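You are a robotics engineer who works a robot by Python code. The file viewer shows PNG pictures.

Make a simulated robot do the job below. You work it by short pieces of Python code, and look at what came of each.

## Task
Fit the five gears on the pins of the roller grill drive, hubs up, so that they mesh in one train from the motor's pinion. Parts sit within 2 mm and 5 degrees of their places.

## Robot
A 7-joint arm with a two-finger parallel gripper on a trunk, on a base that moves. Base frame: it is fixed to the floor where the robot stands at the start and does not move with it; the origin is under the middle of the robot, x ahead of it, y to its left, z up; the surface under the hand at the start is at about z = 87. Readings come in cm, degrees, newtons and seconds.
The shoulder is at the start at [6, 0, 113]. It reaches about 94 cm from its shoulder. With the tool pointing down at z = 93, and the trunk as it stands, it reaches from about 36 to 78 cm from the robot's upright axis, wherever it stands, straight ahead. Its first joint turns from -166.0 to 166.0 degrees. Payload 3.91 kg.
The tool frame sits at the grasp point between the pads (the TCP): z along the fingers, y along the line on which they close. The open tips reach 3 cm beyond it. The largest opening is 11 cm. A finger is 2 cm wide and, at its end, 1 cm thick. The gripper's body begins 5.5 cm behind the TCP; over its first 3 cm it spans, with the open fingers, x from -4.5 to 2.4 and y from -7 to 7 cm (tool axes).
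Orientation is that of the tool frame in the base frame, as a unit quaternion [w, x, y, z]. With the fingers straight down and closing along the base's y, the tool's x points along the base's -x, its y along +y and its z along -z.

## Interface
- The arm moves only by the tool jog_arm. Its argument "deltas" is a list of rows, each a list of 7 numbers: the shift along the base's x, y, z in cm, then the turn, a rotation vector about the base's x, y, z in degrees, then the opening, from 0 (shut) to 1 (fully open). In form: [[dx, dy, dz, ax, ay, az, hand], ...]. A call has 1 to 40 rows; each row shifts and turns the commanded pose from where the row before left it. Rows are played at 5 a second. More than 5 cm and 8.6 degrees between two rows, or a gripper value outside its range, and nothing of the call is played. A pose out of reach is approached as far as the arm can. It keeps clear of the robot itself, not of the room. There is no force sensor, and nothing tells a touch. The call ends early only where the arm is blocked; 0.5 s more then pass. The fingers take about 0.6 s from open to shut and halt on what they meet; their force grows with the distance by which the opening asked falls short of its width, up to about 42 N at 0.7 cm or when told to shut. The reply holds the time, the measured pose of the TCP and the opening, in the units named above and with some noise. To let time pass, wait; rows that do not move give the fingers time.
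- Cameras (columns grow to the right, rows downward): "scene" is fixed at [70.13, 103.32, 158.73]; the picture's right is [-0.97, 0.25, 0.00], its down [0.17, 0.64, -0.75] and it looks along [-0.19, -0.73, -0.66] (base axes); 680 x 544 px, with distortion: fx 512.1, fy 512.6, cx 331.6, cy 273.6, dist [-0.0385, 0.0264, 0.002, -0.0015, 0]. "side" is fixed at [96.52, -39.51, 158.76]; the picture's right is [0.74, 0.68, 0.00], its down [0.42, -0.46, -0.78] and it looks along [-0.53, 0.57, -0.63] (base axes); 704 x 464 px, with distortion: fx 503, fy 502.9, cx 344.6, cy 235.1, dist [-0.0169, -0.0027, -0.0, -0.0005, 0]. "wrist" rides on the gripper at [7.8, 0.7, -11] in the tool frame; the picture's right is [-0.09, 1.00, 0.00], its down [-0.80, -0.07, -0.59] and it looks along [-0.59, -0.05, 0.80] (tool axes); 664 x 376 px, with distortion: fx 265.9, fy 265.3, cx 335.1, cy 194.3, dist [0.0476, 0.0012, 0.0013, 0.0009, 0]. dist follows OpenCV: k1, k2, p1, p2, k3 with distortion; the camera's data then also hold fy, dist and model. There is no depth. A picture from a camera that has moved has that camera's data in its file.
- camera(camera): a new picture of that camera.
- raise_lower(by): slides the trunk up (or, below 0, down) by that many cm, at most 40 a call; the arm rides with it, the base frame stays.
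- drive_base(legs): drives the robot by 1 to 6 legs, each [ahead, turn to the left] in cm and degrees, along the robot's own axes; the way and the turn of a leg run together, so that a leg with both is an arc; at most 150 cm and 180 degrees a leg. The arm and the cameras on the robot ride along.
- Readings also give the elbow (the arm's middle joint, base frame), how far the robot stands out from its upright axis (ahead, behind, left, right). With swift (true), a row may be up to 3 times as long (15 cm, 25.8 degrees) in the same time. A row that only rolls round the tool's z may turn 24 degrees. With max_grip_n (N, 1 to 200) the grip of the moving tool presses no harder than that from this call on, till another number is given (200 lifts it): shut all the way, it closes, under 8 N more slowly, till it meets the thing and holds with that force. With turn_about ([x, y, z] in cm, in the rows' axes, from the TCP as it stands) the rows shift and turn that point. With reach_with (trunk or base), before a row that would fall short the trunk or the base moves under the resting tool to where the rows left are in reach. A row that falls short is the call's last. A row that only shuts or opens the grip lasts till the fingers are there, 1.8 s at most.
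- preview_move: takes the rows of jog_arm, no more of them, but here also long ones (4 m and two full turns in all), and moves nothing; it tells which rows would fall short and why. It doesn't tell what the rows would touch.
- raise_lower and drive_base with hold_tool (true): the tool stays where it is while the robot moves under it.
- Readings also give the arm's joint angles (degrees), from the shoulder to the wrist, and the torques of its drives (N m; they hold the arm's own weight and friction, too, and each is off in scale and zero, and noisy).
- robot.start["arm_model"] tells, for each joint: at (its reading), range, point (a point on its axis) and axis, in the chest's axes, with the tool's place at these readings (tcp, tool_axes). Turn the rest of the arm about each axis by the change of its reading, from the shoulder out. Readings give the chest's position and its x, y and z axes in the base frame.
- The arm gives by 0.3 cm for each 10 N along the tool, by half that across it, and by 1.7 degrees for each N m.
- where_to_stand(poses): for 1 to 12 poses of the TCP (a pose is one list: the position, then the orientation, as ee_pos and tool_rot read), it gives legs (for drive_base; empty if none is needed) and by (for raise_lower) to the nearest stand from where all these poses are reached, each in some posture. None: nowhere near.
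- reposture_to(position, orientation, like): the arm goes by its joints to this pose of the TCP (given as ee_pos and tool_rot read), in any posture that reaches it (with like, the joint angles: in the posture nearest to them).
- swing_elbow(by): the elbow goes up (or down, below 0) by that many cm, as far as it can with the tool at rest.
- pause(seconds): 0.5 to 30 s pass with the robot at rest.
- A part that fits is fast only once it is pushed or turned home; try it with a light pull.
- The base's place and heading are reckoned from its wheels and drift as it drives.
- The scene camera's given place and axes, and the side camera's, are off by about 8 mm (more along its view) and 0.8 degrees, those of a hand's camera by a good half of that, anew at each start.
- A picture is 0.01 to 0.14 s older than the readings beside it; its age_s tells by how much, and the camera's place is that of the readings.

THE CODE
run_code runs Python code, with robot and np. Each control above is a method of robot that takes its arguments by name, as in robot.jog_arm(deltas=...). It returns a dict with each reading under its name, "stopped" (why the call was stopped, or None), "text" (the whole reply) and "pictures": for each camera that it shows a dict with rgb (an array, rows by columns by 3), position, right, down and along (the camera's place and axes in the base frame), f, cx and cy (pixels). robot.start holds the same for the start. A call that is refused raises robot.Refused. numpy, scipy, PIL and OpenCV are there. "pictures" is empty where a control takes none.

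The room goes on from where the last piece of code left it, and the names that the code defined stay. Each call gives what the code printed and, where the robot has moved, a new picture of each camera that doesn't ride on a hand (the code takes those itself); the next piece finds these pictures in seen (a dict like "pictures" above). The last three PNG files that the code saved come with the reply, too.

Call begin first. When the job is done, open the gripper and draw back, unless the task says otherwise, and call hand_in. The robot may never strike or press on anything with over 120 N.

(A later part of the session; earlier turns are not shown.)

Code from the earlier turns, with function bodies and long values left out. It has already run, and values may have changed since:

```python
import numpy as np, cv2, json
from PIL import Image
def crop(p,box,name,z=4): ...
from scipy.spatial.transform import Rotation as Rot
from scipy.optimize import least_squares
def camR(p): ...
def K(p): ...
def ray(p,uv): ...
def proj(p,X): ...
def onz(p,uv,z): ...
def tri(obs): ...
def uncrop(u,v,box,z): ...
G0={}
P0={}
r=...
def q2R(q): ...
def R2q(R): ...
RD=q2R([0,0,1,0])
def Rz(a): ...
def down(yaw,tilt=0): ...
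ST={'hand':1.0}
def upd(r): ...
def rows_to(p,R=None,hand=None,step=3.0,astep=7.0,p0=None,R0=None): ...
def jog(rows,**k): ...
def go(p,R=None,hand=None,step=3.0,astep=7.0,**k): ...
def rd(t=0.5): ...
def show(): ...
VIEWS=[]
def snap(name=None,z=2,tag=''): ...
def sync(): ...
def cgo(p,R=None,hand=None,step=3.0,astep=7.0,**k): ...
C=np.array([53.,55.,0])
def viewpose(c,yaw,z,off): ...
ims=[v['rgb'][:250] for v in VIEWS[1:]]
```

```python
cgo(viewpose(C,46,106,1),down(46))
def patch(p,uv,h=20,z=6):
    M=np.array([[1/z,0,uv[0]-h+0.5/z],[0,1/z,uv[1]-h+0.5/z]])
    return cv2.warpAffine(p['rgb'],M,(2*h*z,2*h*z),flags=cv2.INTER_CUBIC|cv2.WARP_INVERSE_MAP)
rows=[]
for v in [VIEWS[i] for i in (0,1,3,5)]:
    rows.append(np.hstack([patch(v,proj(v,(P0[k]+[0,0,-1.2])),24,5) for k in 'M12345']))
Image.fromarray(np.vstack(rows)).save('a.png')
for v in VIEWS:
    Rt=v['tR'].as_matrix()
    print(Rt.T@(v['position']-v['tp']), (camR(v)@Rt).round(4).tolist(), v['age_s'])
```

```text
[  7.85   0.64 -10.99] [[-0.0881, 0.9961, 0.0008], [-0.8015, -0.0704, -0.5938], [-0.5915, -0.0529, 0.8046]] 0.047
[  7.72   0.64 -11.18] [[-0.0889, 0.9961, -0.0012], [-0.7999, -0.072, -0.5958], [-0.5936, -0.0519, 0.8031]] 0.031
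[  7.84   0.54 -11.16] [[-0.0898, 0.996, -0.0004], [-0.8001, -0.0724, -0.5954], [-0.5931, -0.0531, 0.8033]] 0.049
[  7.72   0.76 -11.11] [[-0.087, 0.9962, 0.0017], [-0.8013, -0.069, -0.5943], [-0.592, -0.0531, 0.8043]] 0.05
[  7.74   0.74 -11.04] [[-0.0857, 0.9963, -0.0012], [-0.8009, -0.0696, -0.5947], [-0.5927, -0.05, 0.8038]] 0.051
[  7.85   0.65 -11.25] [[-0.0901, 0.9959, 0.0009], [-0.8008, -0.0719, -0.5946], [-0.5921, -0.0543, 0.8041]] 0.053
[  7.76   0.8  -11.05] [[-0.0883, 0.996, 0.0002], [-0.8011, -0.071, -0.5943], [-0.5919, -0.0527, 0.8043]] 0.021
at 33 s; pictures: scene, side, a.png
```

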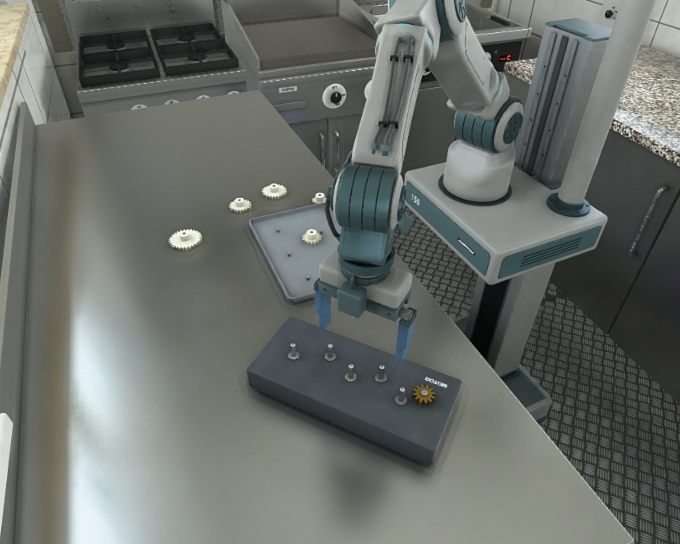

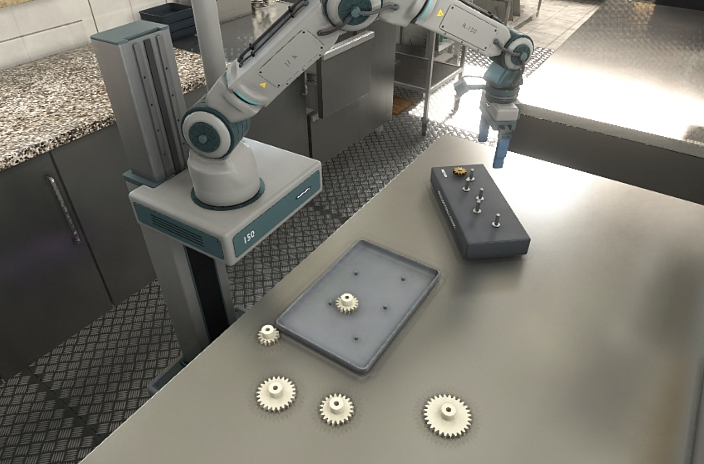

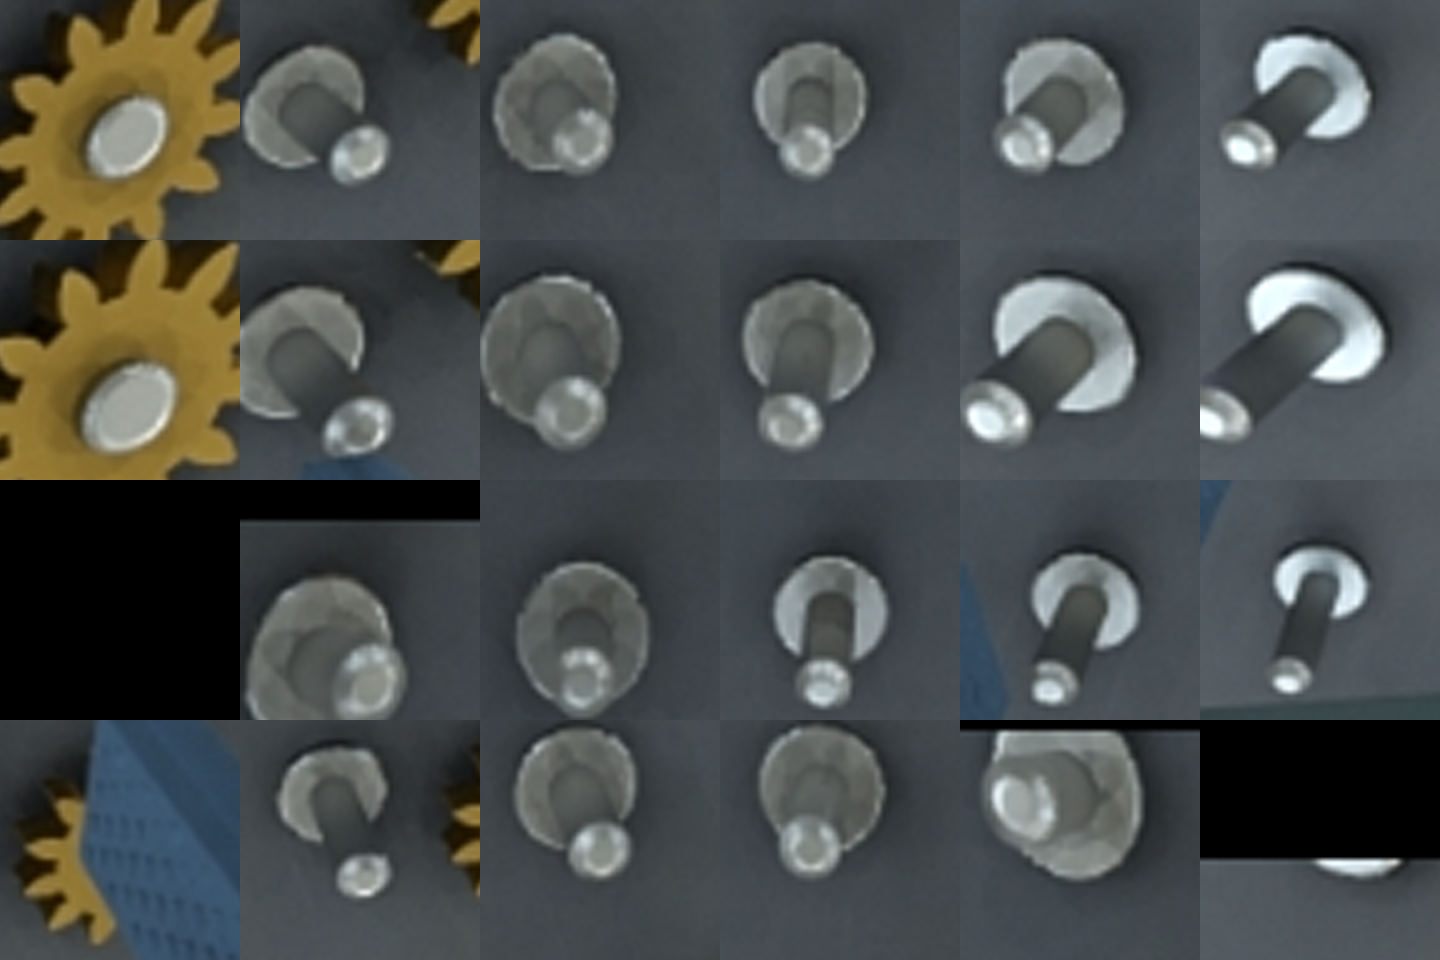

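```python
from scipy.ndimage import map_coordinates, gaussian_filter
def gray(p,ch=None):
    im=p['rgb'].astype(float)
    return im.mean(2) if ch is None else im@np.array(ch)
def sample(p,g,X):
    uv=proj(p,X.reshape(-1,3))
    return map_coordinates(g,[uv[:,1],uv[:,0]],order=1,cval=np.nan).reshape(X.shape[:-1])
def rect(p,c,z,h=2.0,res=0.02):
    a=np.arange(-h,h,res)+res/2
    # image: up=+x, left=+y
    YY,XX=np.meshgrid(c[1]-a,c[0]-a)
    uv=proj(p,np.c_[XX.ravel(),YY.ravel(),np.full(XX.size,z)]).astype(np.float32)
    return cv2.remap(p['rgb'],uv[:,0].reshape(XX.shape),uv[:,1].reshape(XX.shape),cv2.INTER_CUBIC)
def circ_search(p,c,z,r,rng,sign=1,step=0.03,g=None,ang=None,d=0.05):
    g=gray(p) if g is None else g
    th=np.linspace(0,2*np.pi,48,endpoint=False) if ang is None else ang
    U=np.c_[np.cos(th),np.sin(th),0*th]
    a=np.arange(-rng,rng+1e-6,step);DX,DY=np.meshgrid(a,a)
    Cc=np.c_[c[0]+DX.ravel(),c[1]+DY.ravel(),np.full(DX.size,z)]
    i=sample(p,g,Cc[:,None]+U*(r-d));o=sample(p,g,Cc[:,None]+U*(r+d))
    e=np.nan_to_num(sign*(i-o));sc=(np.sign(e)*np.sqrt(abs(e))).mean(1)
    k=sc.argmax();return Cc[k],sc[k]
def circ_edges(p,c,z,r,sign=1,win=0.12,g=None,ang=None,thr=0.25):
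    g=gray(p) if g is None else g
    th=np.linspace(0,2*np.pi,60,endpoint=False) if ang is None else ang
    U=np.c_[np.cos(th),np.sin(th),0*th]
    rr=np.arange(r-win-0.06,r+win+0.0601,0.01)
    X=np.array([c[0],c[1],z])+U[:,None]*rr[None,:,None]
    I=sample(p,g,X);D=-sign*np.gradient(gaussian_filter(I,(0,2.0)),axis=1)
    D=np.nan_to_num(D)[:,6:-6];r2=rr[6:-6]
    k=D.argmax(1);m=D.max(1);ok=(k>0)&(k<len(r2)-1)&(m>thr)
    pts=np.array([c[0],c[1],z])+U*r2[k][:,None]
    return pts[ok],m[ok]
def fitc(pts,c,r=None,fs=0.02):
    if r is None:
        o=least_squares(lambda x:np.linalg.norm(pts[:,:2]-x[:2],axis=1)-x[2],[c[0],c[1],np.linalg.norm(pts[:,:2]-c[:2],axis=1).mean()],loss='cauchy',f_scale=fs);return o.x,np.median(abs(o.fun))
    o=least_squares(lambda x:np.linalg.norm(pts[:,:2]-x[:2],axis=1)-r,[c[0],c[1]],loss='cauchy',f_scale=fs);return np.r_[o.x,r],np.median(abs(o.fun))
OBS=[]
for i,v in enumerate(VIEWS):
    for k in '12345':
        uv=proj(v,P0['b'+k])
        if not(12<uv[1]<215): continue
        c,sc=circ_search(v,P0['b'+k],91.4,0.8,1.2,step=0.04)
        pts,m=circ_edges(v,c,91.4,0.8)
        f,e=fitc(pts,c)
        c2,sc2=circ_search(v,c,94.0,0.36,0.6,step=0.02)
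        pts2,m=circ_edges(v,c2,94.0,0.36,win=0.08)
        f2,e2=fitc(pts2,c2)
        print(i,k,f,round(sc,1),round(e,3),len(pts),'|',f2,round(sc2,1),round(e2,3),len(pts2))
        OBS.append((i,k,f,sc,f2,sc2))
```

```text
0 1 [48.13 59.97  0.79] 2.9 0.016 42 | [48.02 60.08  0.38] 7.7 0.012 60
0 2 [49.55 55.13  0.83] 3.2 0.013 37 | [49.65 55.16  0.37] 6.4 0.018 58
0 3 [54.35 53.77  0.88] 2.8 0.013 43 | [54.37 53.76  0.36] 6.9 0.022 56
0 4 [56.49 48.8   0.86] 3.1 0.011 40 | [56.53 48.78  0.35] 7.3 0.016 50
0 5 [62.44 47.03  0.85] 4.9 0.012 41 | [62.5  46.98  0.38] 7.6 0.013 49
1 1 [48.2  60.24  0.9 ] 2.9 0.016 41 | [48.19 60.3   0.38] 7.6 0.016 56
1 2 [49.7  55.28  0.8 ] 2.7 0.031 37 | [49.84 55.27  0.37] 6.6 0.018 52
1 3 [54.61 53.86  0.91] 2.5 0.014 38 | [54.64 53.84  0.37] 7.4 0.014 60
1 4 [56.73 48.82  0.84] 4.5 0.012 40 | [56.83 48.75  0.37] 8.4 0.017 57
1 5 [62.77 47.02  0.85] 5.0 0.014 42 | [62.89 46.95  0.4 ] 7.0 0.012 49
2 1 [48.07 60.11  0.88] 2.4 0.01 35 | [48.1  60.09  0.38] 7.2 0.017 58
2 2 [49.67 55.18  0.87] 3.3 0.013 37 | [49.69 55.17  0.35] 5.7 0.024 54
2 3 [54.54 53.79  0.87] 2.4 0.021 36 | [54.41 53.78  0.34] 6.5 0.009 50
2 4 [56.55 48.84  0.86] 3.6 0.018 45 | [56.57 48.81  0.35] 7.0 0.018 51
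2 5 [62.48 47.03  0.86] 4.5 0.019 38 | [62.53 46.99  0.38] 7.7 0.015 52
3 1 [48.28 60.11  0.83] 2.7 0.026 41 | [48.36 60.1   0.35] 6.7 0.018 60
3 2 [49.98 55.19  0.88] 2.7 0.008 36 | [50.01 55.18  0.34] 6.2 0.012 52
3 3 [54.72 53.78  0.87] 4.0 0.018 41 | [54.8  53.77  0.36] 7.7 0.014 56
3 4 [56.9  48.76  0.87] 4.0 0.011 37 | [56.98 48.72  0.37] 7.0 0.016 53
3 5 [62.94 46.93  0.89] 4.7 0.01 36 | [62.97 46.9   0.4 ] 6.2 0.02 44
4 2 [50.06 54.94  0.79] 3.3 0.021 41 | [50.19 54.93  0.36] 7.4 0.013 54
4 3 [54.83 53.58  0.82] 3.3 0.025 40 | [54.95 53.53  0.37] 7.7 0.017 57
4 4 [57.06 48.57  0.86] 2.9 0.017 31 | [57.12 48.51  0.37] 7.5 0.021 55
code11:37: RuntimeWarning: Mean of empty slice.
  o=least_squares(lambda x:np.linalg.norm(pts[:,:2]-x[:2],axis=1)-x[2],[c[0],c[1],np.linalg.norm(pts[:,:2]-c[:2],axis=1).mean()],loss='cauchy',f_scale=fs);return o.x,np.median(abs(o.fun))
numpy/_core/_methods.py:144: RuntimeWarning: invalid value encountered in scalar divide
  ret = ret.dtype.type(ret / rcount)
Traceback (most recent call last):
  File "code11", line 49, in <module>
    f2,e2=fitc(pts2,c2)
          ~~~~^^^^^^^^^
  File "code11", line 37, in fitc
    o=least_squares(lambda x:np.linalg.norm(pts[:,:2]-x[:2],axis=1)-x[2],[c[0],c[1],np.linalg.norm(pts[:,:2]-c[:2],axis=1).mean()],loss='cauchy',f_scale=fs);return o.x,np.median(abs(o.fun))
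ValueError: Initial guess is outside of provided bounds
at 33 s; pictures: none, as the robot has not moved
```

```python
def pinobs(i,v,k,c0,zw=91.4,zt=94.0,rng=0.5):
    uv=proj(v,[c0[0],c0[1],zw]);ut=proj(v,[c0[0],c0[1],zt])
    if not(18<uv[1]<215 and 10<ut[1]<220 and 20<ut[0]<644): return []
    out=[]
    try:
        c,sc=circ_search(v,c0,zw,0.88,rng,step=0.03)
        pts,m=circ_edges(v,c,zw,0.88,win=0.08)
        f,e=fitc(pts,c)
        if sc>2 and len(pts)>25: out.append((i,'w'+k,proj(v,[f[0],f[1],zw]),f[2]))
        c2,sc2=circ_search(v,c,zt,0.36,0.4,step=0.02)
        pts2,m=circ_edges(v,c2,zt,0.36,win=0.08)
        f2,e2=fitc(pts2,c2)
        if sc2>5 and len(pts2)>35: out.append((i,'t'+k,proj(v,[f2[0],f2[1],zt]),f2[2]))
    except Exception as ex: print('skip',i,k)
    return out
PI={'1':[48.2,60.1],'2':[49.8,55.1],'3':[54.6,53.8],'4':[56.7,48.8],'5':[62.6,47]}
OBS=[]
for i,v in enumerate(VIEWS):
    for k in '12345': OBS+=pinobs(i,v,k,PI[k],rng=0.8)
print(len(OBS),np.median([o[3] for o in OBS if o[1][0]=='w']),np.median([o[3] for o in OBS if o[1][0]=='t']))
# nominal mount from mean of readings
cT0=np.mean([v['tR'].as_matrix().T@(v['position']-v['tp']) for v in VIEWS],0)
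cR0=Rot.from_matrix([(camR(v)@v['tR'].as_matrix()).T for v in VIEWS]).mean()
print(cT0,cR0.as_matrix().T)
def toolpose(v):
    # blend tool reading and camera reading
    Rc=Rot.from_matrix(camR(v).T)*cR0.inv()
    R=Rot.concatenate([Rc,v['tR']]).mean()
    p=0.5*(v['tp']+v['position']-R.apply(cT0))
    return p,R
def mk(v,m,dp=None):
    p,R=toolpose(v)
    if dp is not None: p=p+dp[:3];R=Rot.from_rotvec(dp[3:],degrees=True)*R
    Rc=(R*Rot.from_rotvec(m[3:6],degrees=True)*cR0).as_matrix()
    q=dict(v);q['position']=p+R.apply(cT0+m[:3]);q['right'],q['down'],q['along']=Rc.T;q['TP']=p;q['TR']=R
    return q
def ba(OBS,sp=0.05,sr=0.08):
    ids=sorted(set(o[0] for o in OBS));n=len(ids)
    def un(x):
        m=x[:6];P=x[6:16].reshape(5,2);zw,zt=x[16:18];D=x[18:].reshape(n,6);return m,P,zw,zt,D
    def f(x):
        m,P,zw,zt,D=un(x);V={i:mk(VIEWS[i],m,D[j]) for j,i in enumerate(ids)}
        res=[(proj(V[i],[*P[int(k[1])-1],zw if k[0]=='w' else zt])-uv)/0.3 for i,k,uv,_ in OBS]
        return np.r_[np.ravel(res),(D/[sp,sp,sp,sr,sr,sr]).ravel(),m[:3]/0.5,m[3:]/0.5]
    x0=np.r_[np.zeros(6),np.ravel([PI[k] for k in '12345']),91.4,94,np.zeros(6*n)]
    o=least_squares(f,x0,loss='soft_l1');m,P,zw,zt,D=un(o.x)
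    sd=np.sqrt(np.diag(np.linalg.inv(o.jac.T@o.jac)))
    print('mount',m,'sd',sd[:6]);print(P,zw,zt,sd[6:18]);print(D);print('rms px',np.sqrt(np.mean(o.fun[:2*len(OBS)]**2))*0.3,np.median(abs(o.fun[:2*len(OBS)]))*.3)
    print('dists',np.linalg.norm(np.diff(P,axis=0),axis=1))
    return m,P,zw,zt,D
MT,PP,ZW,ZT,DD=ba(OBS)
```

```text
56 0.9136032018445828 0.37174959749287156
[  7.78   0.68 -11.11] [[-0.09  1.    0.  ]
 [-0.8  -0.07 -0.59]
 [-0.59 -0.05  0.8 ]]
mount [-0.09 -0.27  0.01 -0.01  0.22  0.  ] sd [0.08 0.08 0.5  0.14 0.14 0.48]
[[48.31 59.64]
 [49.87 54.89]
 [54.44 53.53]
 [56.52 48.71]
 [62.28 46.98]] 92.2091830102984 94.72548239124771 [0.07 0.07 0.04 0.04 0.03 0.03 0.07 0.07 0.11 0.11 0.53 0.53]
[[ 0.03  0.02 -0.    0.02  0.01 -0.01]
 [-0.03  0.04 -0.01 -0.03  0.    0.01]
 [ 0.04 -0.03 -0.01 -0.01 -0.02  0.01]
 [ 0.01 -0.01  0.01  0.01  0.   -0.01]
 [-0.04  0.02  0.    0.    0.01  0.  ]
 [ 0.02 -0.02 -0.01 -0.01 -0.01  0.01]
 [-0.03 -0.02  0.01  0.    0.02 -0.01]]
rms px 0.14933197186071512 0.10799360728269392
dists [5.01 4.76 5.25 6.01]
at 33 s; pictures: none, as the robot has not moved
```

```python
def tilted(c,yaw,ty,tx,dist):
    R=Rz(yaw)*Rot.from_euler('yx',[ty,tx],degrees=True)*RD
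    # put point c at tool coords (1.5,0,dist)
    return np.array(c)-R.apply([1.5,0,dist]),R
c=[54.4,53.5,93.5]
n0=len(VIEWS)
for ty,tx in [(25,0),(-20,0),(0,22),(0,-22)]:
    p,R=tilted(c,46,ty,tx,11)
    lows=[(p+R.apply(t))[2] for t in ([1,6.5,3],[1,-6.5,3],[-1,6.5,3],[-1,-6.5,3])]
    t=robot.preview_move(deltas=rows_to(p,R,p0=ST['cp'],R0=ST['cR']))['text']
    print(p,min(lows),t)
    if min(lows)>97 and 'every row' in t:
        cgo(p,R);snap(tag='drive');show()
cgo(viewpose(C,46,106,1),down(46))
for i in range(n0,len(VIEWS)):
    v=mk(VIEWS[i],MT)
    for k in '12345': OBS+=pinobs(i,v,k,PP[int(k)-1],ZW,ZT,rng=0.6)
MT,PP,ZW,ZT,DD=ba(OBS)
v=mk(VIEWS[0],MT)
im=cv2.resize(v['rgb'],None,fx=3,fy=3,interpolation=cv2.INTER_CUBIC)
def mark(im,uv,z,off=(0,0),col=(255,0,0),r=2):
    for u in np.reshape(uv,(-1,2)): cv2.circle(im,(int(round(((u[0]-off[0]+0.5)*z-0.5)*16)),int(round(((u[1]-off[1]+0.5)*z-0.5)*16))),r*16,col,-1,cv2.LINE_AA,4)
for x in (-1,1):
    for y in (-5.51,5.51):
        for z in (3,0): mark(im,proj(v,v['TP']+v['TR'].apply([x,y,z])),3)
Image.fromarray(im[350:800,500:1700]).save('a.png')
```

```text
[ 58.57  57.82 102.84] 99.69391664194144 every row is in reach
p [ 58.43  57.84 102.77] rpy [-0.11 25.1  45.54] w 11.02 J [-33.3, 77.1, 14.8, 12.8, -14.0, 115.5, 1.3] T [-0.67, -26.7, 0.6, -6.61, -0.12, 0.6, -0.02] chest [7.04, 11.32, 112.57]
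[ 52.77  51.81 104.35] 101.18855103795009 every row is in reach
p [ 52.78  51.72 104.44] rpy [  0.42 -19.79  45.67] w 11.02 J [-21.3, 28.0, 16.5, 105.6, -15.0, 28.2, 11.2] T [-0.44, -16.96, 1.53, -6.35, -0.09, -0.22, 0.0] chest [7.04, 11.31, 112.57]
[ 58.41  51.72 103.7 ] 98.48252797933088 every row is in reach
p [ 58.49  51.57 103.57] rpy [22.1   0.15 45.95] w 11.02 J [-6.1, 47.2, 29.5, 76.9, 0.9, 63.3, -8.5] T [-0.39, -21.9, 4.02, -5.91, 0.3, 0.04, 0.02] chest [7.14, 11.39, 112.58]
[ 52.48  57.44 103.7 ] 98.48252797933088 every row is in reach
p [ 52.42  57.57 103.81] rpy [-21.88  -0.33  45.47] w 11.02 J [-41.0, 43.4, 8.0, 78.0, -29.7, 66.5, 25.7] T [-0.14, -21.94, 0.89, -6.38, -0.37, 0.22, -0.03] chest [7.25, 11.49, 112.53]
mount [-0.03 -0.27 -0.08 -0.02  0.1  -0.06] sd [0.06 0.06 0.17 0.1  0.1  0.27]
[[48.28 59.66]
 [49.86 54.89]
 [54.44 53.53]
 [56.53 48.7 ]
 [62.3  46.97]] 92.26771639964532 94.78856180948705 [0.05 0.05 0.04 0.03 0.03 0.03 0.05 0.05 0.08 0.07 0.08 0.08]
[[ 0.03  0.02  0.01  0.02  0.02 -0.02]
 [-0.03  0.04 -0.   -0.03  0.01  0.  ]
 [ 0.03 -0.03  0.01 -0.02 -0.01 -0.  ]
 [ 0.01 -0.01  0.02  0.01  0.01 -0.02]
 [-0.04  0.01  0.01 -0.    0.01 -0.  ]
 [ 0.01 -0.01 -0.01 -0.01 -0.01  0.01]
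 [-0.03 -0.01  0.02  0.    0.02 -0.01]
 [ 0.05  0.   -0.    0.   -0.04 -0.01]
 [-0.    0.02 -0.07 -0.   -0.02  0.01]
 [-0.06 -0.02  0.02 -0.02  0.01  0.01]
 [ 0.02 -0.   -0.05  0.02  0.01  0.07]]
rms px 0.15197747374806456 0.08924255703728079
dists [5.02 4.78 5.27 6.02]
at 43 s; pictures: scene, side, a.png
```

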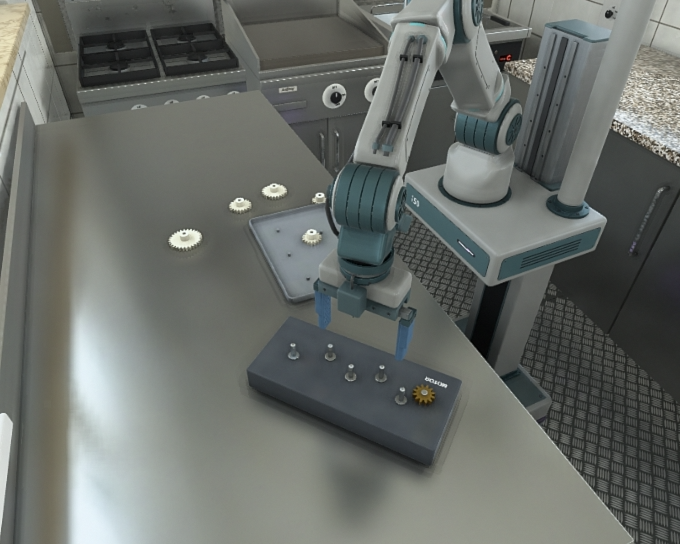

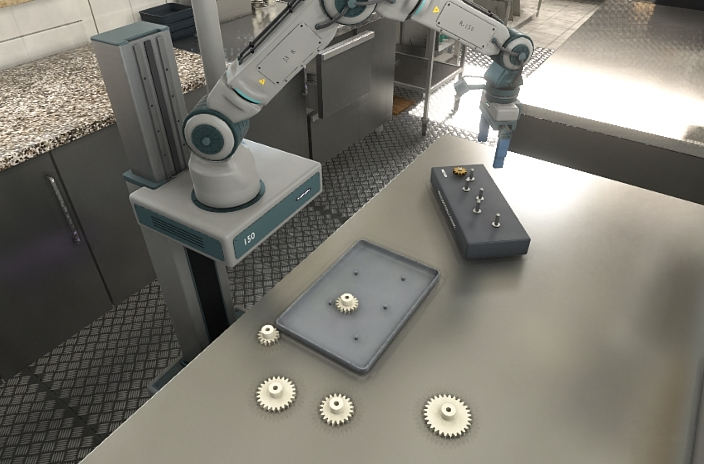

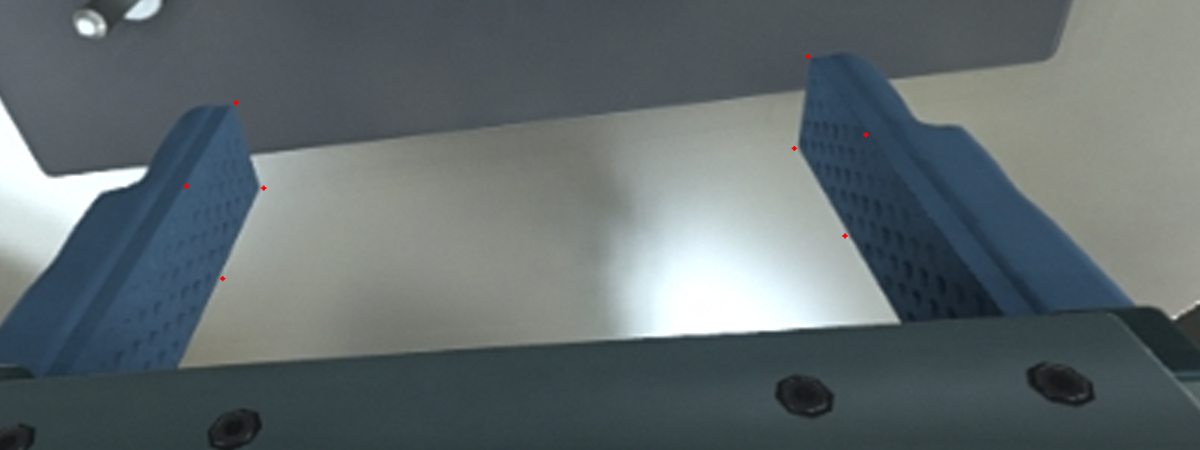

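```python
GV={}
def lookgear(k,yaw,z=98,off=1.0):
    cgo(viewpose(G0[k]+[0.3,-0.3,0],yaw,z,off),down(yaw));v=snap(tag=k);GV.setdefault(k,[]).append(len(VIEWS)-1);show();return v
cgo([54,25,106],down(20))
lookgear('tray',0,97);lookgear('tray',50,97);lookgear('tray',-40,97)
lookgear('big',-40,97);lookgear('big',20,97)
lookgear('mid',10,97);lookgear('mid',-50,97)
lookgear('L',-60,97);lookgear('L',0,97)
ims=[]
for k in ['tray','big','mid','L']:
    ims.append(np.hstack([patch(VIEWS[i],proj(mk(VIEWS[i],MT),G0[k]),60,3) for i in GV[k][:2]]))
Image.fromarray(np.vstack([np.hstack(ims[:2]),np.hstack(ims[2:])])).save('a.png')
```

```text
p [52.33 10.61 96.84] rpy [-0.11  0.34 -0.  ] w 11.02 J [13.9, 23.5, 1.1, 126.8, -0.9, 30.0, -1.9] T [-0.71, -14.65, 0.03, -4.43, -0.11, 0.07, 0.01] chest [7.21, 11.29, 112.51]
p [51.78 11.41 96.92] rpy [-0.22  0.35 49.65] w 11.02 J [22.9, 23.5, 13.3, 127.7, -11.1, 29.9, -40.5] T [-0.45, -14.03, 0.92, -4.28, -0.07, 0.06, 0.04] chest [7.21, 11.29, 112.51]
p [51.87  9.96 97.  ] rpy [ -0.01   0.36 -40.24] w 11.02 J [5.8, 23.4, -9.3, 127.2, 7.7, 30.1, 29.5] T [-0.35, -14.16, -0.51, -4.19, -0.1, 0.05, -0.05] chest [7.21, 11.29, 112.51]
p [80.14  2.83 96.85] rpy [ -0.01   0.36 -40.24] w 11.02 J [14.3, 59.1, -9.0, 56.5, 8.6, 65.2, 27.8] T [-0.26, -24.85, -1.07, -7.11, -0.04, -0.04, 0.01] chest [7.22, 11.29, 112.51]
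p [80.22  3.9  97.02] rpy [-0.07  0.25 19.7 ] w 11.02 J [18.8, 58.8, 2.9, 56.5, -2.9, 64.9, -25.6] T [-0.2, -25.1, 0.38, -6.91, -0.07, 0.03, 0.03] chest [7.22, 11.29, 112.51]
p [66.37 -7.14 96.96] rpy [-0.1   0.12  9.76] w 11.02 J [30.8, 42.2, 0.6, 89.9, -0.7, 48.0, -29.5] T [-0.38, -20.69, 0.04, -6.1, -0.09, 0.09, 0.0] chest [7.21, 11.29, 112.51]
p [65.98 -8.11 96.95] rpy [  0.16   0.2  -50.16] w 11.02 J [22.0, 43.0, -13.8, 90.0, 12.7, 48.6, 19.7] T [-0.33, -20.94, -1.45, -5.84, -0.07, 0.07, -0.04] chest [7.22, 11.28, 112.51]
p [ 56.5  -12.78  96.99] rpy [  0.2    0.11 -59.84] w 11.02 J [27.8, 35.6, -16.5, 105.1, 14.8, 41.3, 17.6] T [-0.45, -17.94, -1.71, -5.43, -0.08, 0.11, 0.0] chest [7.21, 11.28, 112.51]
p [ 56.85 -12.    96.99] rpy [ 0.11  0.11 -0.23] w 11.02 J [37.9, 34.6, -1.7, 105.0, 1.6, 40.5, -30.0] T [-0.48, -18.28, -0.28, -5.32, -0.05, 0.05, 0.05] chest [7.21, 11.28, 112.51]
at 68 s; pictures: scene, side, a.png
```

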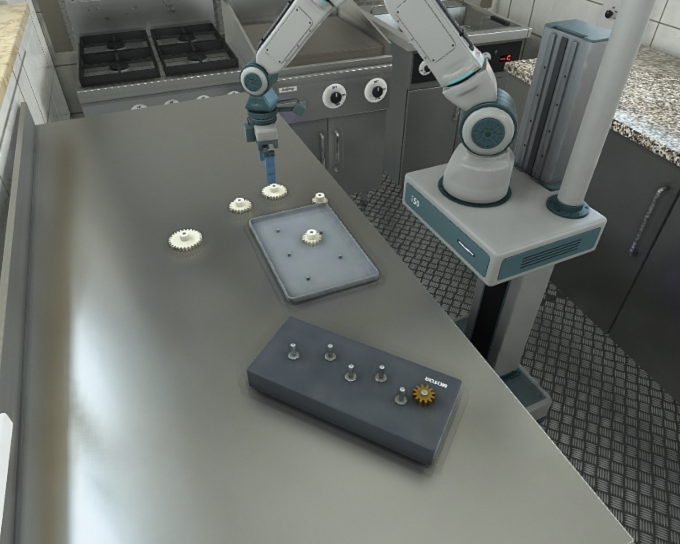

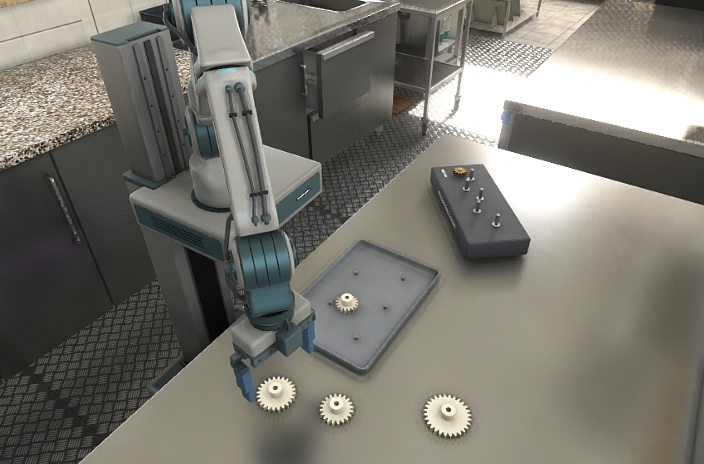

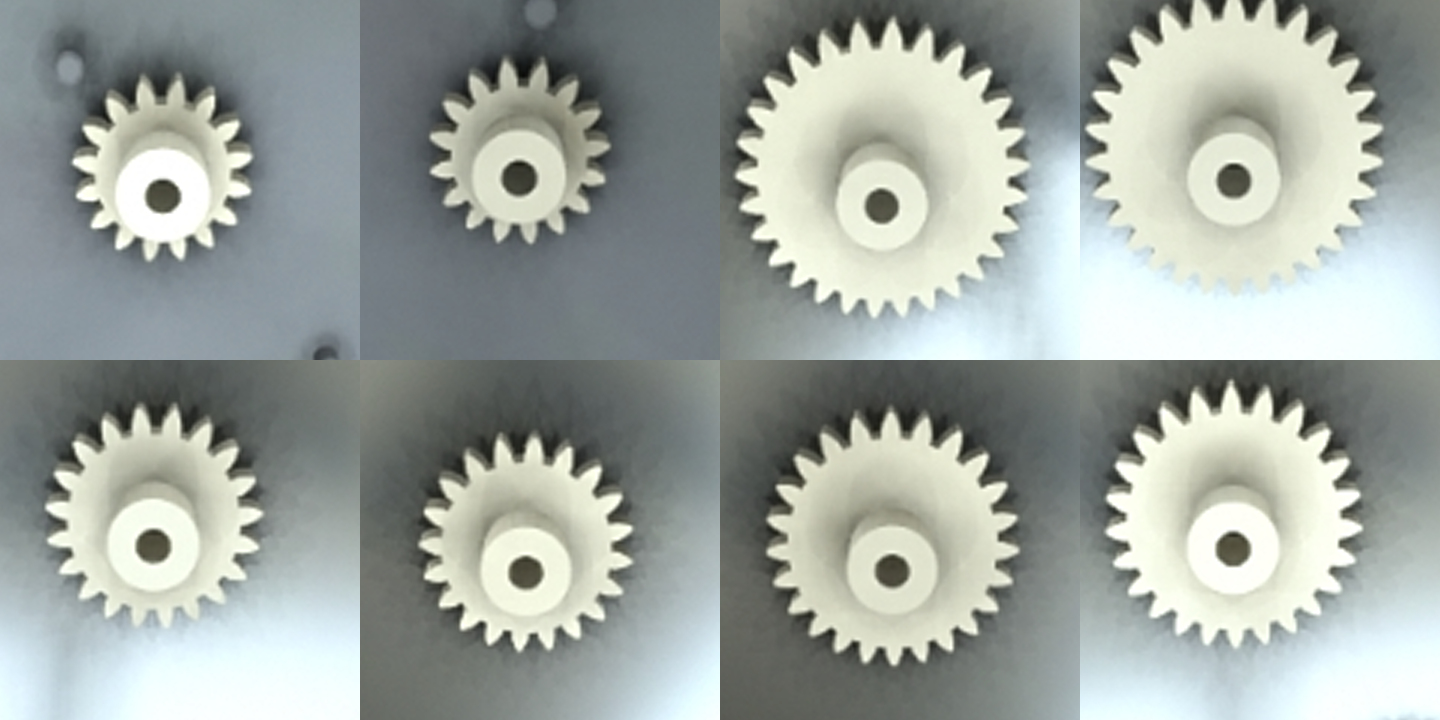

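```python
lookgear('sm',0,97,2);crop(VIEWS[-1],(0,0,664,376),'b.png',2)
lookgear('sm',-60,97,2)
def bore(v,c0,z,rng=1.2):
    c,sc=circ_search(v,c0,z,0.42,rng,sign=-1,step=0.04,d=0.08)
    pts,m=circ_edges(v,c,z,0.42,sign=-1,win=0.1);f,e=fitc(pts,c)
    return f,sc,e
GB={}
for k in GV:
    ob=[]
    for i in GV[k]:
        v=mk(VIEWS[i],MT);f,sc,e=bore(v,G0[k]+[0.3,-0.3,0],89.6);print(k,f,sc,e)
        ob.append((v,proj(v,[f[0],f[1],89.6])))
    X,e=tri(ob);GB[k]=X;print(k,'tri',X,e)
```

```text
p [47.55 -4.54 96.91] rpy [ 0.11  0.12 -0.46] w 11.02 J [34.9, 22.7, -1.7, 128.1, 1.5, 29.3, -27.3] T [-0.16, -13.61, 0.09, -4.47, -0.06, 0.14, -0.04] chest [7.22, 11.33, 112.67]
p [46.66 -6.33 96.91] rpy [  0.2    0.12 -60.41] w 11.02 J [24.8, 23.4, -16.9, 128.4, 13.9, 29.8, 17.9] T [-0.15, -13.84, -1.14, -4.15, -0.12, 0.07, -0.02] chest [7.22, 11.33, 112.67]
tray [50.99 10.45  0.41] 13.06352654161928 0.007392715847585718
tray [51.01 10.35  0.41] 12.423652587376651 0.008408553924629414
tray [50.9  10.42  0.41] 12.88766883571248 0.007029200453854745
tray tri [51.   10.4  89.47] [array([-0.6, -0.3]), array([ 0.6, -0.2]), array([0.8, 0.5])]
big [78.85  3.19  0.41] 11.964215215477173 0.007809092290761738
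big [78.83  3.09  0.4 ] 12.097207013955869 0.007378544948326016
big tri [78.93  3.11 89.3 ] [array([0., 0.]), array([ 0., -0.])]
mid [64.96 -7.78  0.41] 12.506217108337149 0.007700322141641708
mid [65.06 -7.7   0.41] 12.385955567738522 0.008968780731303083
mid tri [65.11 -7.79 89.26] [array([-0.2,  0.4]), array([-0.2, -0.4])]
L [ 55.67 -12.16   0.41] 11.699461351966619 0.007491960843410417
L [ 55.48 -12.35   0.41] 12.670153451166621 0.0076383827988907305
L tri [ 55.76 -12.4   88.85] [array([-0.2, -0.3]), array([-0.1,  0.3])]
sm [45.22 -4.98  0.41] 12.64836016637184 0.006759446872639352
sm [45.39 -4.82  0.4 ] 12.384125416833298 0.007676537898656605
sm tri [45.46 -5.03 88.82] [array([-0.1,  0.3]), array([-0.1, -0.3])]
at 72 s; pictures: scene, side, b.png
```

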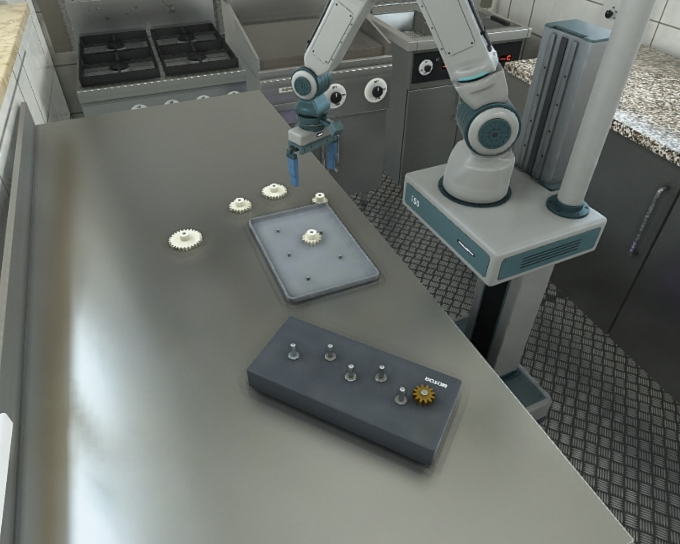

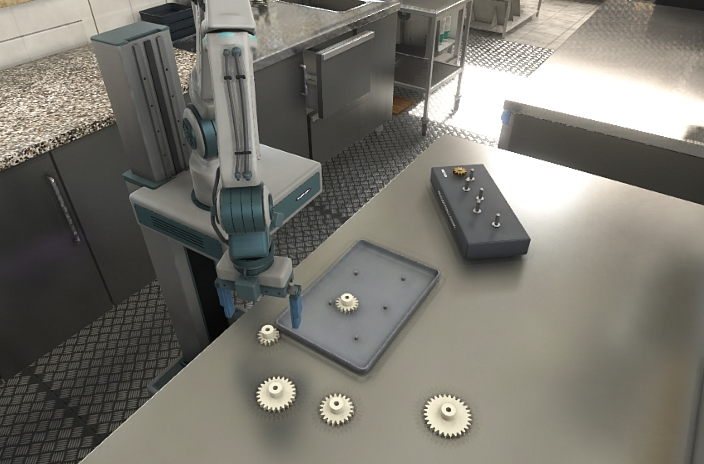

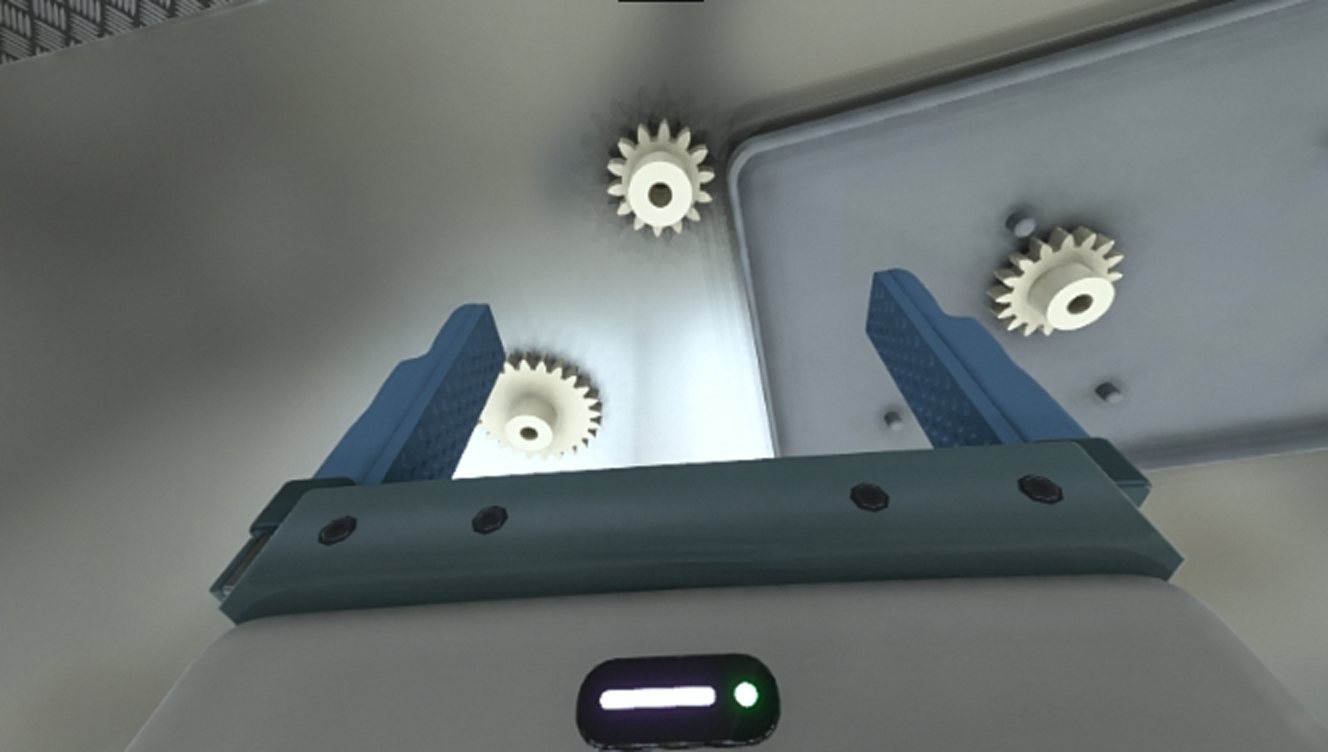

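```python
ims=[]
for k in GV:
    v=mk(VIEWS[GV[k][0]],MT)
    c=onz(v,proj(v,GB[k]),89.2 if k!='tray' else 89.5)
    pts,m=circ_edges(v,c,c[2],1.1,win=0.15);f,e=fitc(pts,c)
    zt=c[2]-1.3
    g=gray(v);th=np.linspace(0,2*np.pi,720,endpoint=False);best=[]
    for rr in np.arange(1.6,4.0,0.05):
        I=sample(v,g,np.c_[c[0]+rr*np.cos(th),c[1]+rr*np.sin(th),0*th+zt]);F=abs(np.fft.rfft(np.nan_to_num(I)))[10:40]/360
        best.append((F.max(),F.argmax()+10,rr))
    print(k,'hub',f,'teeth',max(best))
    ims.append(rect(v,c,zt,4.4,0.02))
v=mk(VIEWS[1],MT);cM=onz(v,(497,79),93.4);print(cM)
ims.append(rect(v,cM,93.1,4.4,0.02))
Image.fromarray(np.vstack([np.hstack(ims[:3]),np.hstack(ims[3:])])).save('a.png')
```

```text
tray hub [51.03 10.44  1.12] teeth (np.float64(87.23026120916094), np.int64(16), np.float64(2.0000000000000004))
big hub [78.95  3.09  1.1 ] teeth (np.float64(76.95789488304025), np.int64(28), np.float64(3.4000000000000017))
mid hub [65.09 -7.78  1.1 ] teeth (np.float64(66.75195172360719), np.int64(20), np.float64(2.450000000000001))
L hub [ 55.73 -12.29   1.1 ] teeth (np.float64(91.63711475005044), np.int64(24), np.float64(2.950000000000001))
sm hub [45.33 -5.    1.1 ] teeth (np.float64(64.98070692006435), np.int64(14), np.float64(1.7500000000000002))
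[44.76 60.05 93.4 ]
at 72 s; pictures: a.png
```

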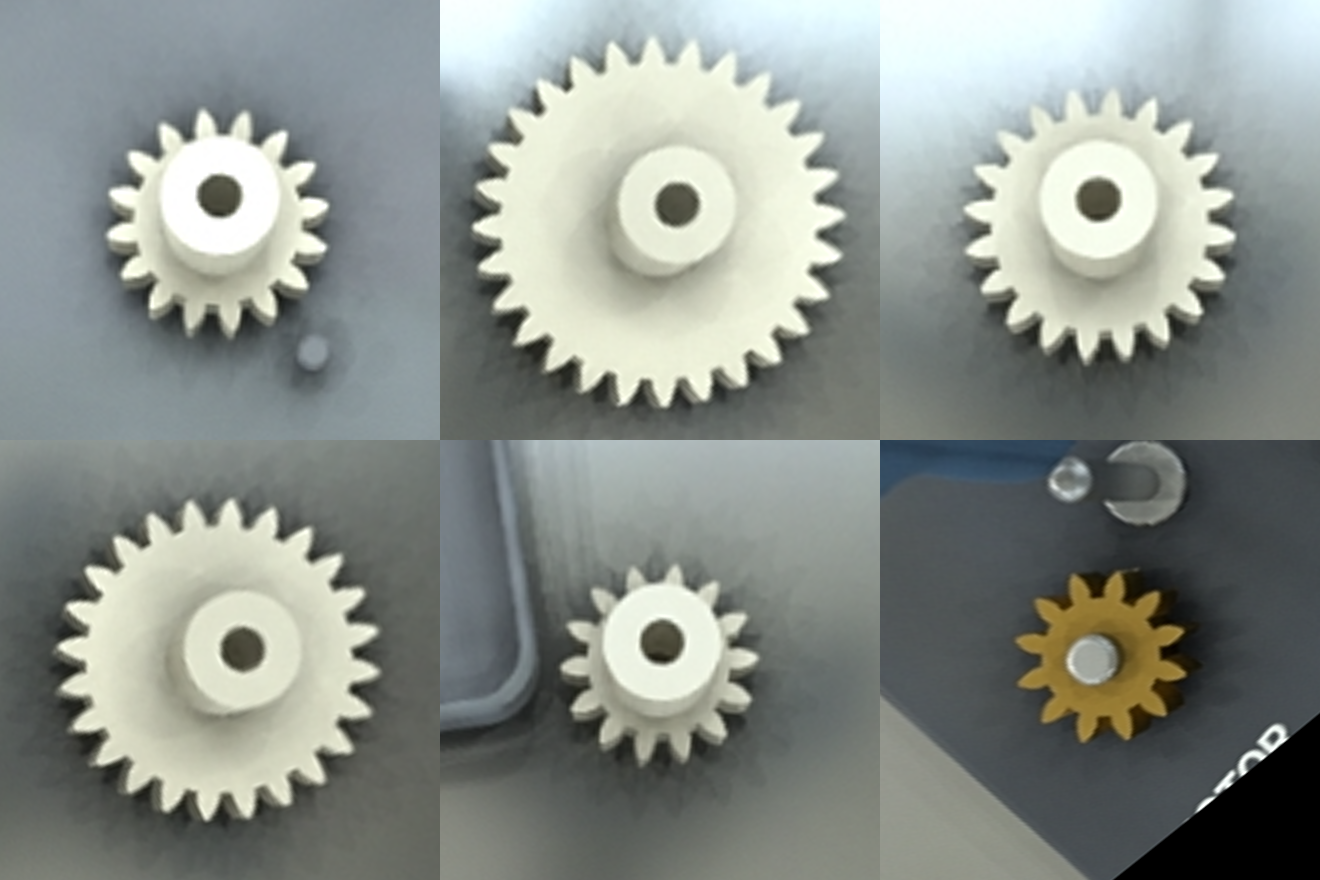

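```python
from scipy.optimize import minimize
NT={'tray':16,'L':24,'sm':14,'big':28,'mid':20,'M':12}
def outline(N,bl=0.05,m=0.25,ra=None):
    rp=m*N/2;rb=rp*np.cos(np.radians(20));ra=rp+m if ra is None else ra;rf=rp-1.25*m
    inv=lambda a:np.tan(a)-a
    def half(r): return (np.pi*m/2-bl)/(2*rp)+inv(np.radians(20))-inv(np.arccos(np.minimum(1,rb/r)))
    rs=np.linspace(rf+0.1,ra-0.04,6)
    P=[];Nn=[];Ty=[]
    for j in range(N):
        a0=2*np.pi*j/N
        for sg in(-1,1):
            f=lambda r:np.c_[r*np.cos(a0+sg*half(r)),r*np.sin(a0+sg*half(r))]
            p=f(rs);t=f(rs+1e-3)-p;t/=np.linalg.norm(t,axis=1)[:,None]
            P.append(p);Nn.append(sg*np.c_[-t[:,1],t[:,0]]);Ty+=[0]*len(rs)
        a=a0+np.pi/N;u=np.array([[np.cos(a),np.sin(a)]]);P.append(u*rf);Nn.append(u);Ty+=[1]
        u=np.array([[np.cos(a0),np.sin(a0)]]);P.append(u*ra);Nn.append(u);Ty+=[2]
    return np.vstack(P),np.vstack(Nn),np.array(Ty)
def gpts(P,x):
    c,s_=np.cos(np.radians(x[3])),np.sin(np.radians(x[3]))
    return np.c_[x[0]+c*P[:,0]-s_*P[:,1],x[1]+s_*P[:,0]+c*P[:,1],np.full(len(P),x[2])]
def gfit(v,N,c0,z,ch=None,bl=0.08,freez=False,sel=None,d=0.05,ph0=None,fixxy=False):
    g=gaussian_filter(gray(v,ch),0.5);P,Nn,Ty=outline(N,bl)
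    def sc(x,mask=None):
        X=gpts(P,x)
        e=np.nan_to_num(sample(v,g,gpts(P-d*Nn,x))-sample(v,g,gpts(P+d*Nn,x)))
        if mask is not None: e=e*mask
        return -np.mean(np.sign(e)*(np.sqrt(abs(e)+4)-2))
    mk_=lambda x:None if sel is None else sel(gpts(P,x))
    phs=np.arange(0,360/N,0.5) if ph0 is None else [ph0]
    ph=min(phs,key=lambda a:sc([c0[0],c0[1],z,a],mk_([c0[0],c0[1],z,a])))
    mask=mk_([c0[0],c0[1],z,ph])
    if fixxy:
        a=min(np.arange(ph-1,ph+1,0.05),key=lambda a:sc([c0[0],c0[1],z,a],mask));return np.array([c0[0],c0[1],z,a]),-sc([c0[0],c0[1],z,a],mask)
    if freez:
        x0=np.array([c0[0],c0[1],z,ph]);f=lambda x:sc(x,mask);st=np.diag([.08,.08,.3,1.])
    else:
        x0=np.array([c0[0],c0[1],ph]);f=lambda x:sc([x[0],x[1],z,x[2]],mask);st=np.diag([.08,.08,1.])
    o=minimize(f,x0,method='Nelder-Mead',options=dict(initial_simplex=np.vstack([x0,x0+st]),xatol=1e-3,fatol=1e-4))
    x=o.x if freez else np.array([o.x[0],o.x[1],z,o.x[2]])
    return x,-o.fun
for k in GV:
    for i in GV[k]:
        v=mk(VIEWS[i],MT);zh=89.2 if k!='tray' else 89.5
        f,_,_=bore(v,GB[k],zh,0.5)
        x,s_=gfit(v,NT[k],f,zh-1.3)
        uvc=proj(v,x[:3]);d=ray(v,uvc);o=v['position']
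        t=((f[:2]-o[:2])@d[:2])/(d[:2]@d[:2]);zt=o[2]+t*d[2]
        x2,s2=gfit(v,NT[k],x,zh-1.3,freez=True,ph0=x[3])
        print(k,f,x,round(s_,2),'ztop concentric',round(zt,2),'dz',round(zh-zt,2),'free',x2,round(s2,2))
YEL=[1,0.3,-1.0]
ob=[]
for i in (0,1,2,6,7,8,9,10):
    v=mk(VIEWS[i],MT)
    if not 30<proj(v,[44.8,60.05,93.1])[1]<215: continue
    x,s_=gfit(v,12,[44.8,60.05],93.1,ch=YEL);print(i,x,s_)
    if s_>3: ob.append((v,proj(v,x[:3])))
print(tri(ob))
v=mk(VIEWS[GV['tray'][0]],MT);x,s_=gfit(v,16,GB['tray'],88.2)
im=cv2.resize(v['rgb'][30:160,270:400],None,fx=8,fy=8,interpolation=cv2.INTER_CUBIC)
mark(im,proj(v,gpts(outline(16,0.08)[0],x)),8,(270,30));Image.fromarray(im).save('a.png')
```

```text
tray [51.02 10.44  0.41] [50.98 10.44 88.2   7.82] 7.22 ztop concentric 88.09 dz 1.41 free [50.98 10.44 88.21  7.81] 7.22
tray [51.04 10.37  0.42] [51.01 10.34 88.2   7.82] 6.48 ztop concentric 88.08 dz 1.42 free [50.99 10.31 88.31  7.8 ] 6.5
tray [50.93 10.4   0.41] [50.89 10.43 88.2   7.87] 7.12 ztop concentric 88.06 dz 1.44 free [50.86 10.46 88.34  7.85] 7.15
big [78.95  3.08  0.41] [78.92  3.11 87.9   1.88] 6.57 ztop concentric 87.78 dz 1.42 free [78.94  3.08 87.79  1.86] 6.64
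big [78.96  3.12  0.41] [78.93  3.11 87.9   1.91] 4.88 ztop concentric 87.79 dz 1.41 free [78.97  3.12 87.77  1.93] 4.93
mid [65.1  -7.78  0.42] [65.06 -7.78 87.9  11.96] 6.29 ztop concentric 87.78 dz 1.42 free [65.09 -7.78 87.8  11.96] 6.31
mid [65.14 -7.82  0.42] [65.13 -7.79 87.9  12.07] 7.25 ztop concentric 87.8 dz 1.4 free [65.13 -7.79 87.89 12.07] 7.25
L [ 55.72 -12.29   0.41] [ 55.71 -12.26  87.9   10.37] 7.29 ztop concentric 87.8 dz 1.4 free [ 55.72 -12.29  87.83  10.38] 7.31
L [ 55.62 -12.37   0.42] [ 55.58 -12.37  87.9   10.42] 6.91 ztop concentric 87.78 dz 1.42 free [ 55.61 -12.37  87.81  10.45] 6.94
sm [45.34 -5.    0.42] [45.3  -4.99 87.9  15.85] 6.1 ztop concentric 87.77 dz 1.43 free [45.28 -4.99 87.99 15.83] 6.11
sm [45.43 -4.93  0.41] [45.42 -4.9  87.9  15.85] 6.37 ztop concentric 87.8 dz 1.4 free [45.4  -4.87 88.01 15.84] 6.38
0 [44.75 60.03 93.1  18.4 ] 5.2778422702492405
1 [44.81 60.03 93.1  18.41] 5.786880004840897
2 [44.74 60.1  93.1  18.29] 4.808849736724568
6 [44.85 60.04 93.1  18.06] 3.5862207462079825
7 [44.7  60.06 93.1  18.28] 5.036079544491768
8 [44.76 60.1  93.1  18.38] 5.084564396851113
9 [44.85 60.06 93.1  18.55] 3.7582946379018587
10 [44.76 60.09 93.1  18.27] 5.512587493458471
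(array([44.77, 60.09, 93.06]), [array([-0. ,  0.6]), array([ 0.9, -0.2]), array([-0.5,  0.1]), array([0.3, 0.5]), array([-0.7,  1.2]), array([-0.4, -0.4]), array([ 0.5, -0.7]), array([-0.2, -0.1])])
at 72 s; pictures: a.png
```

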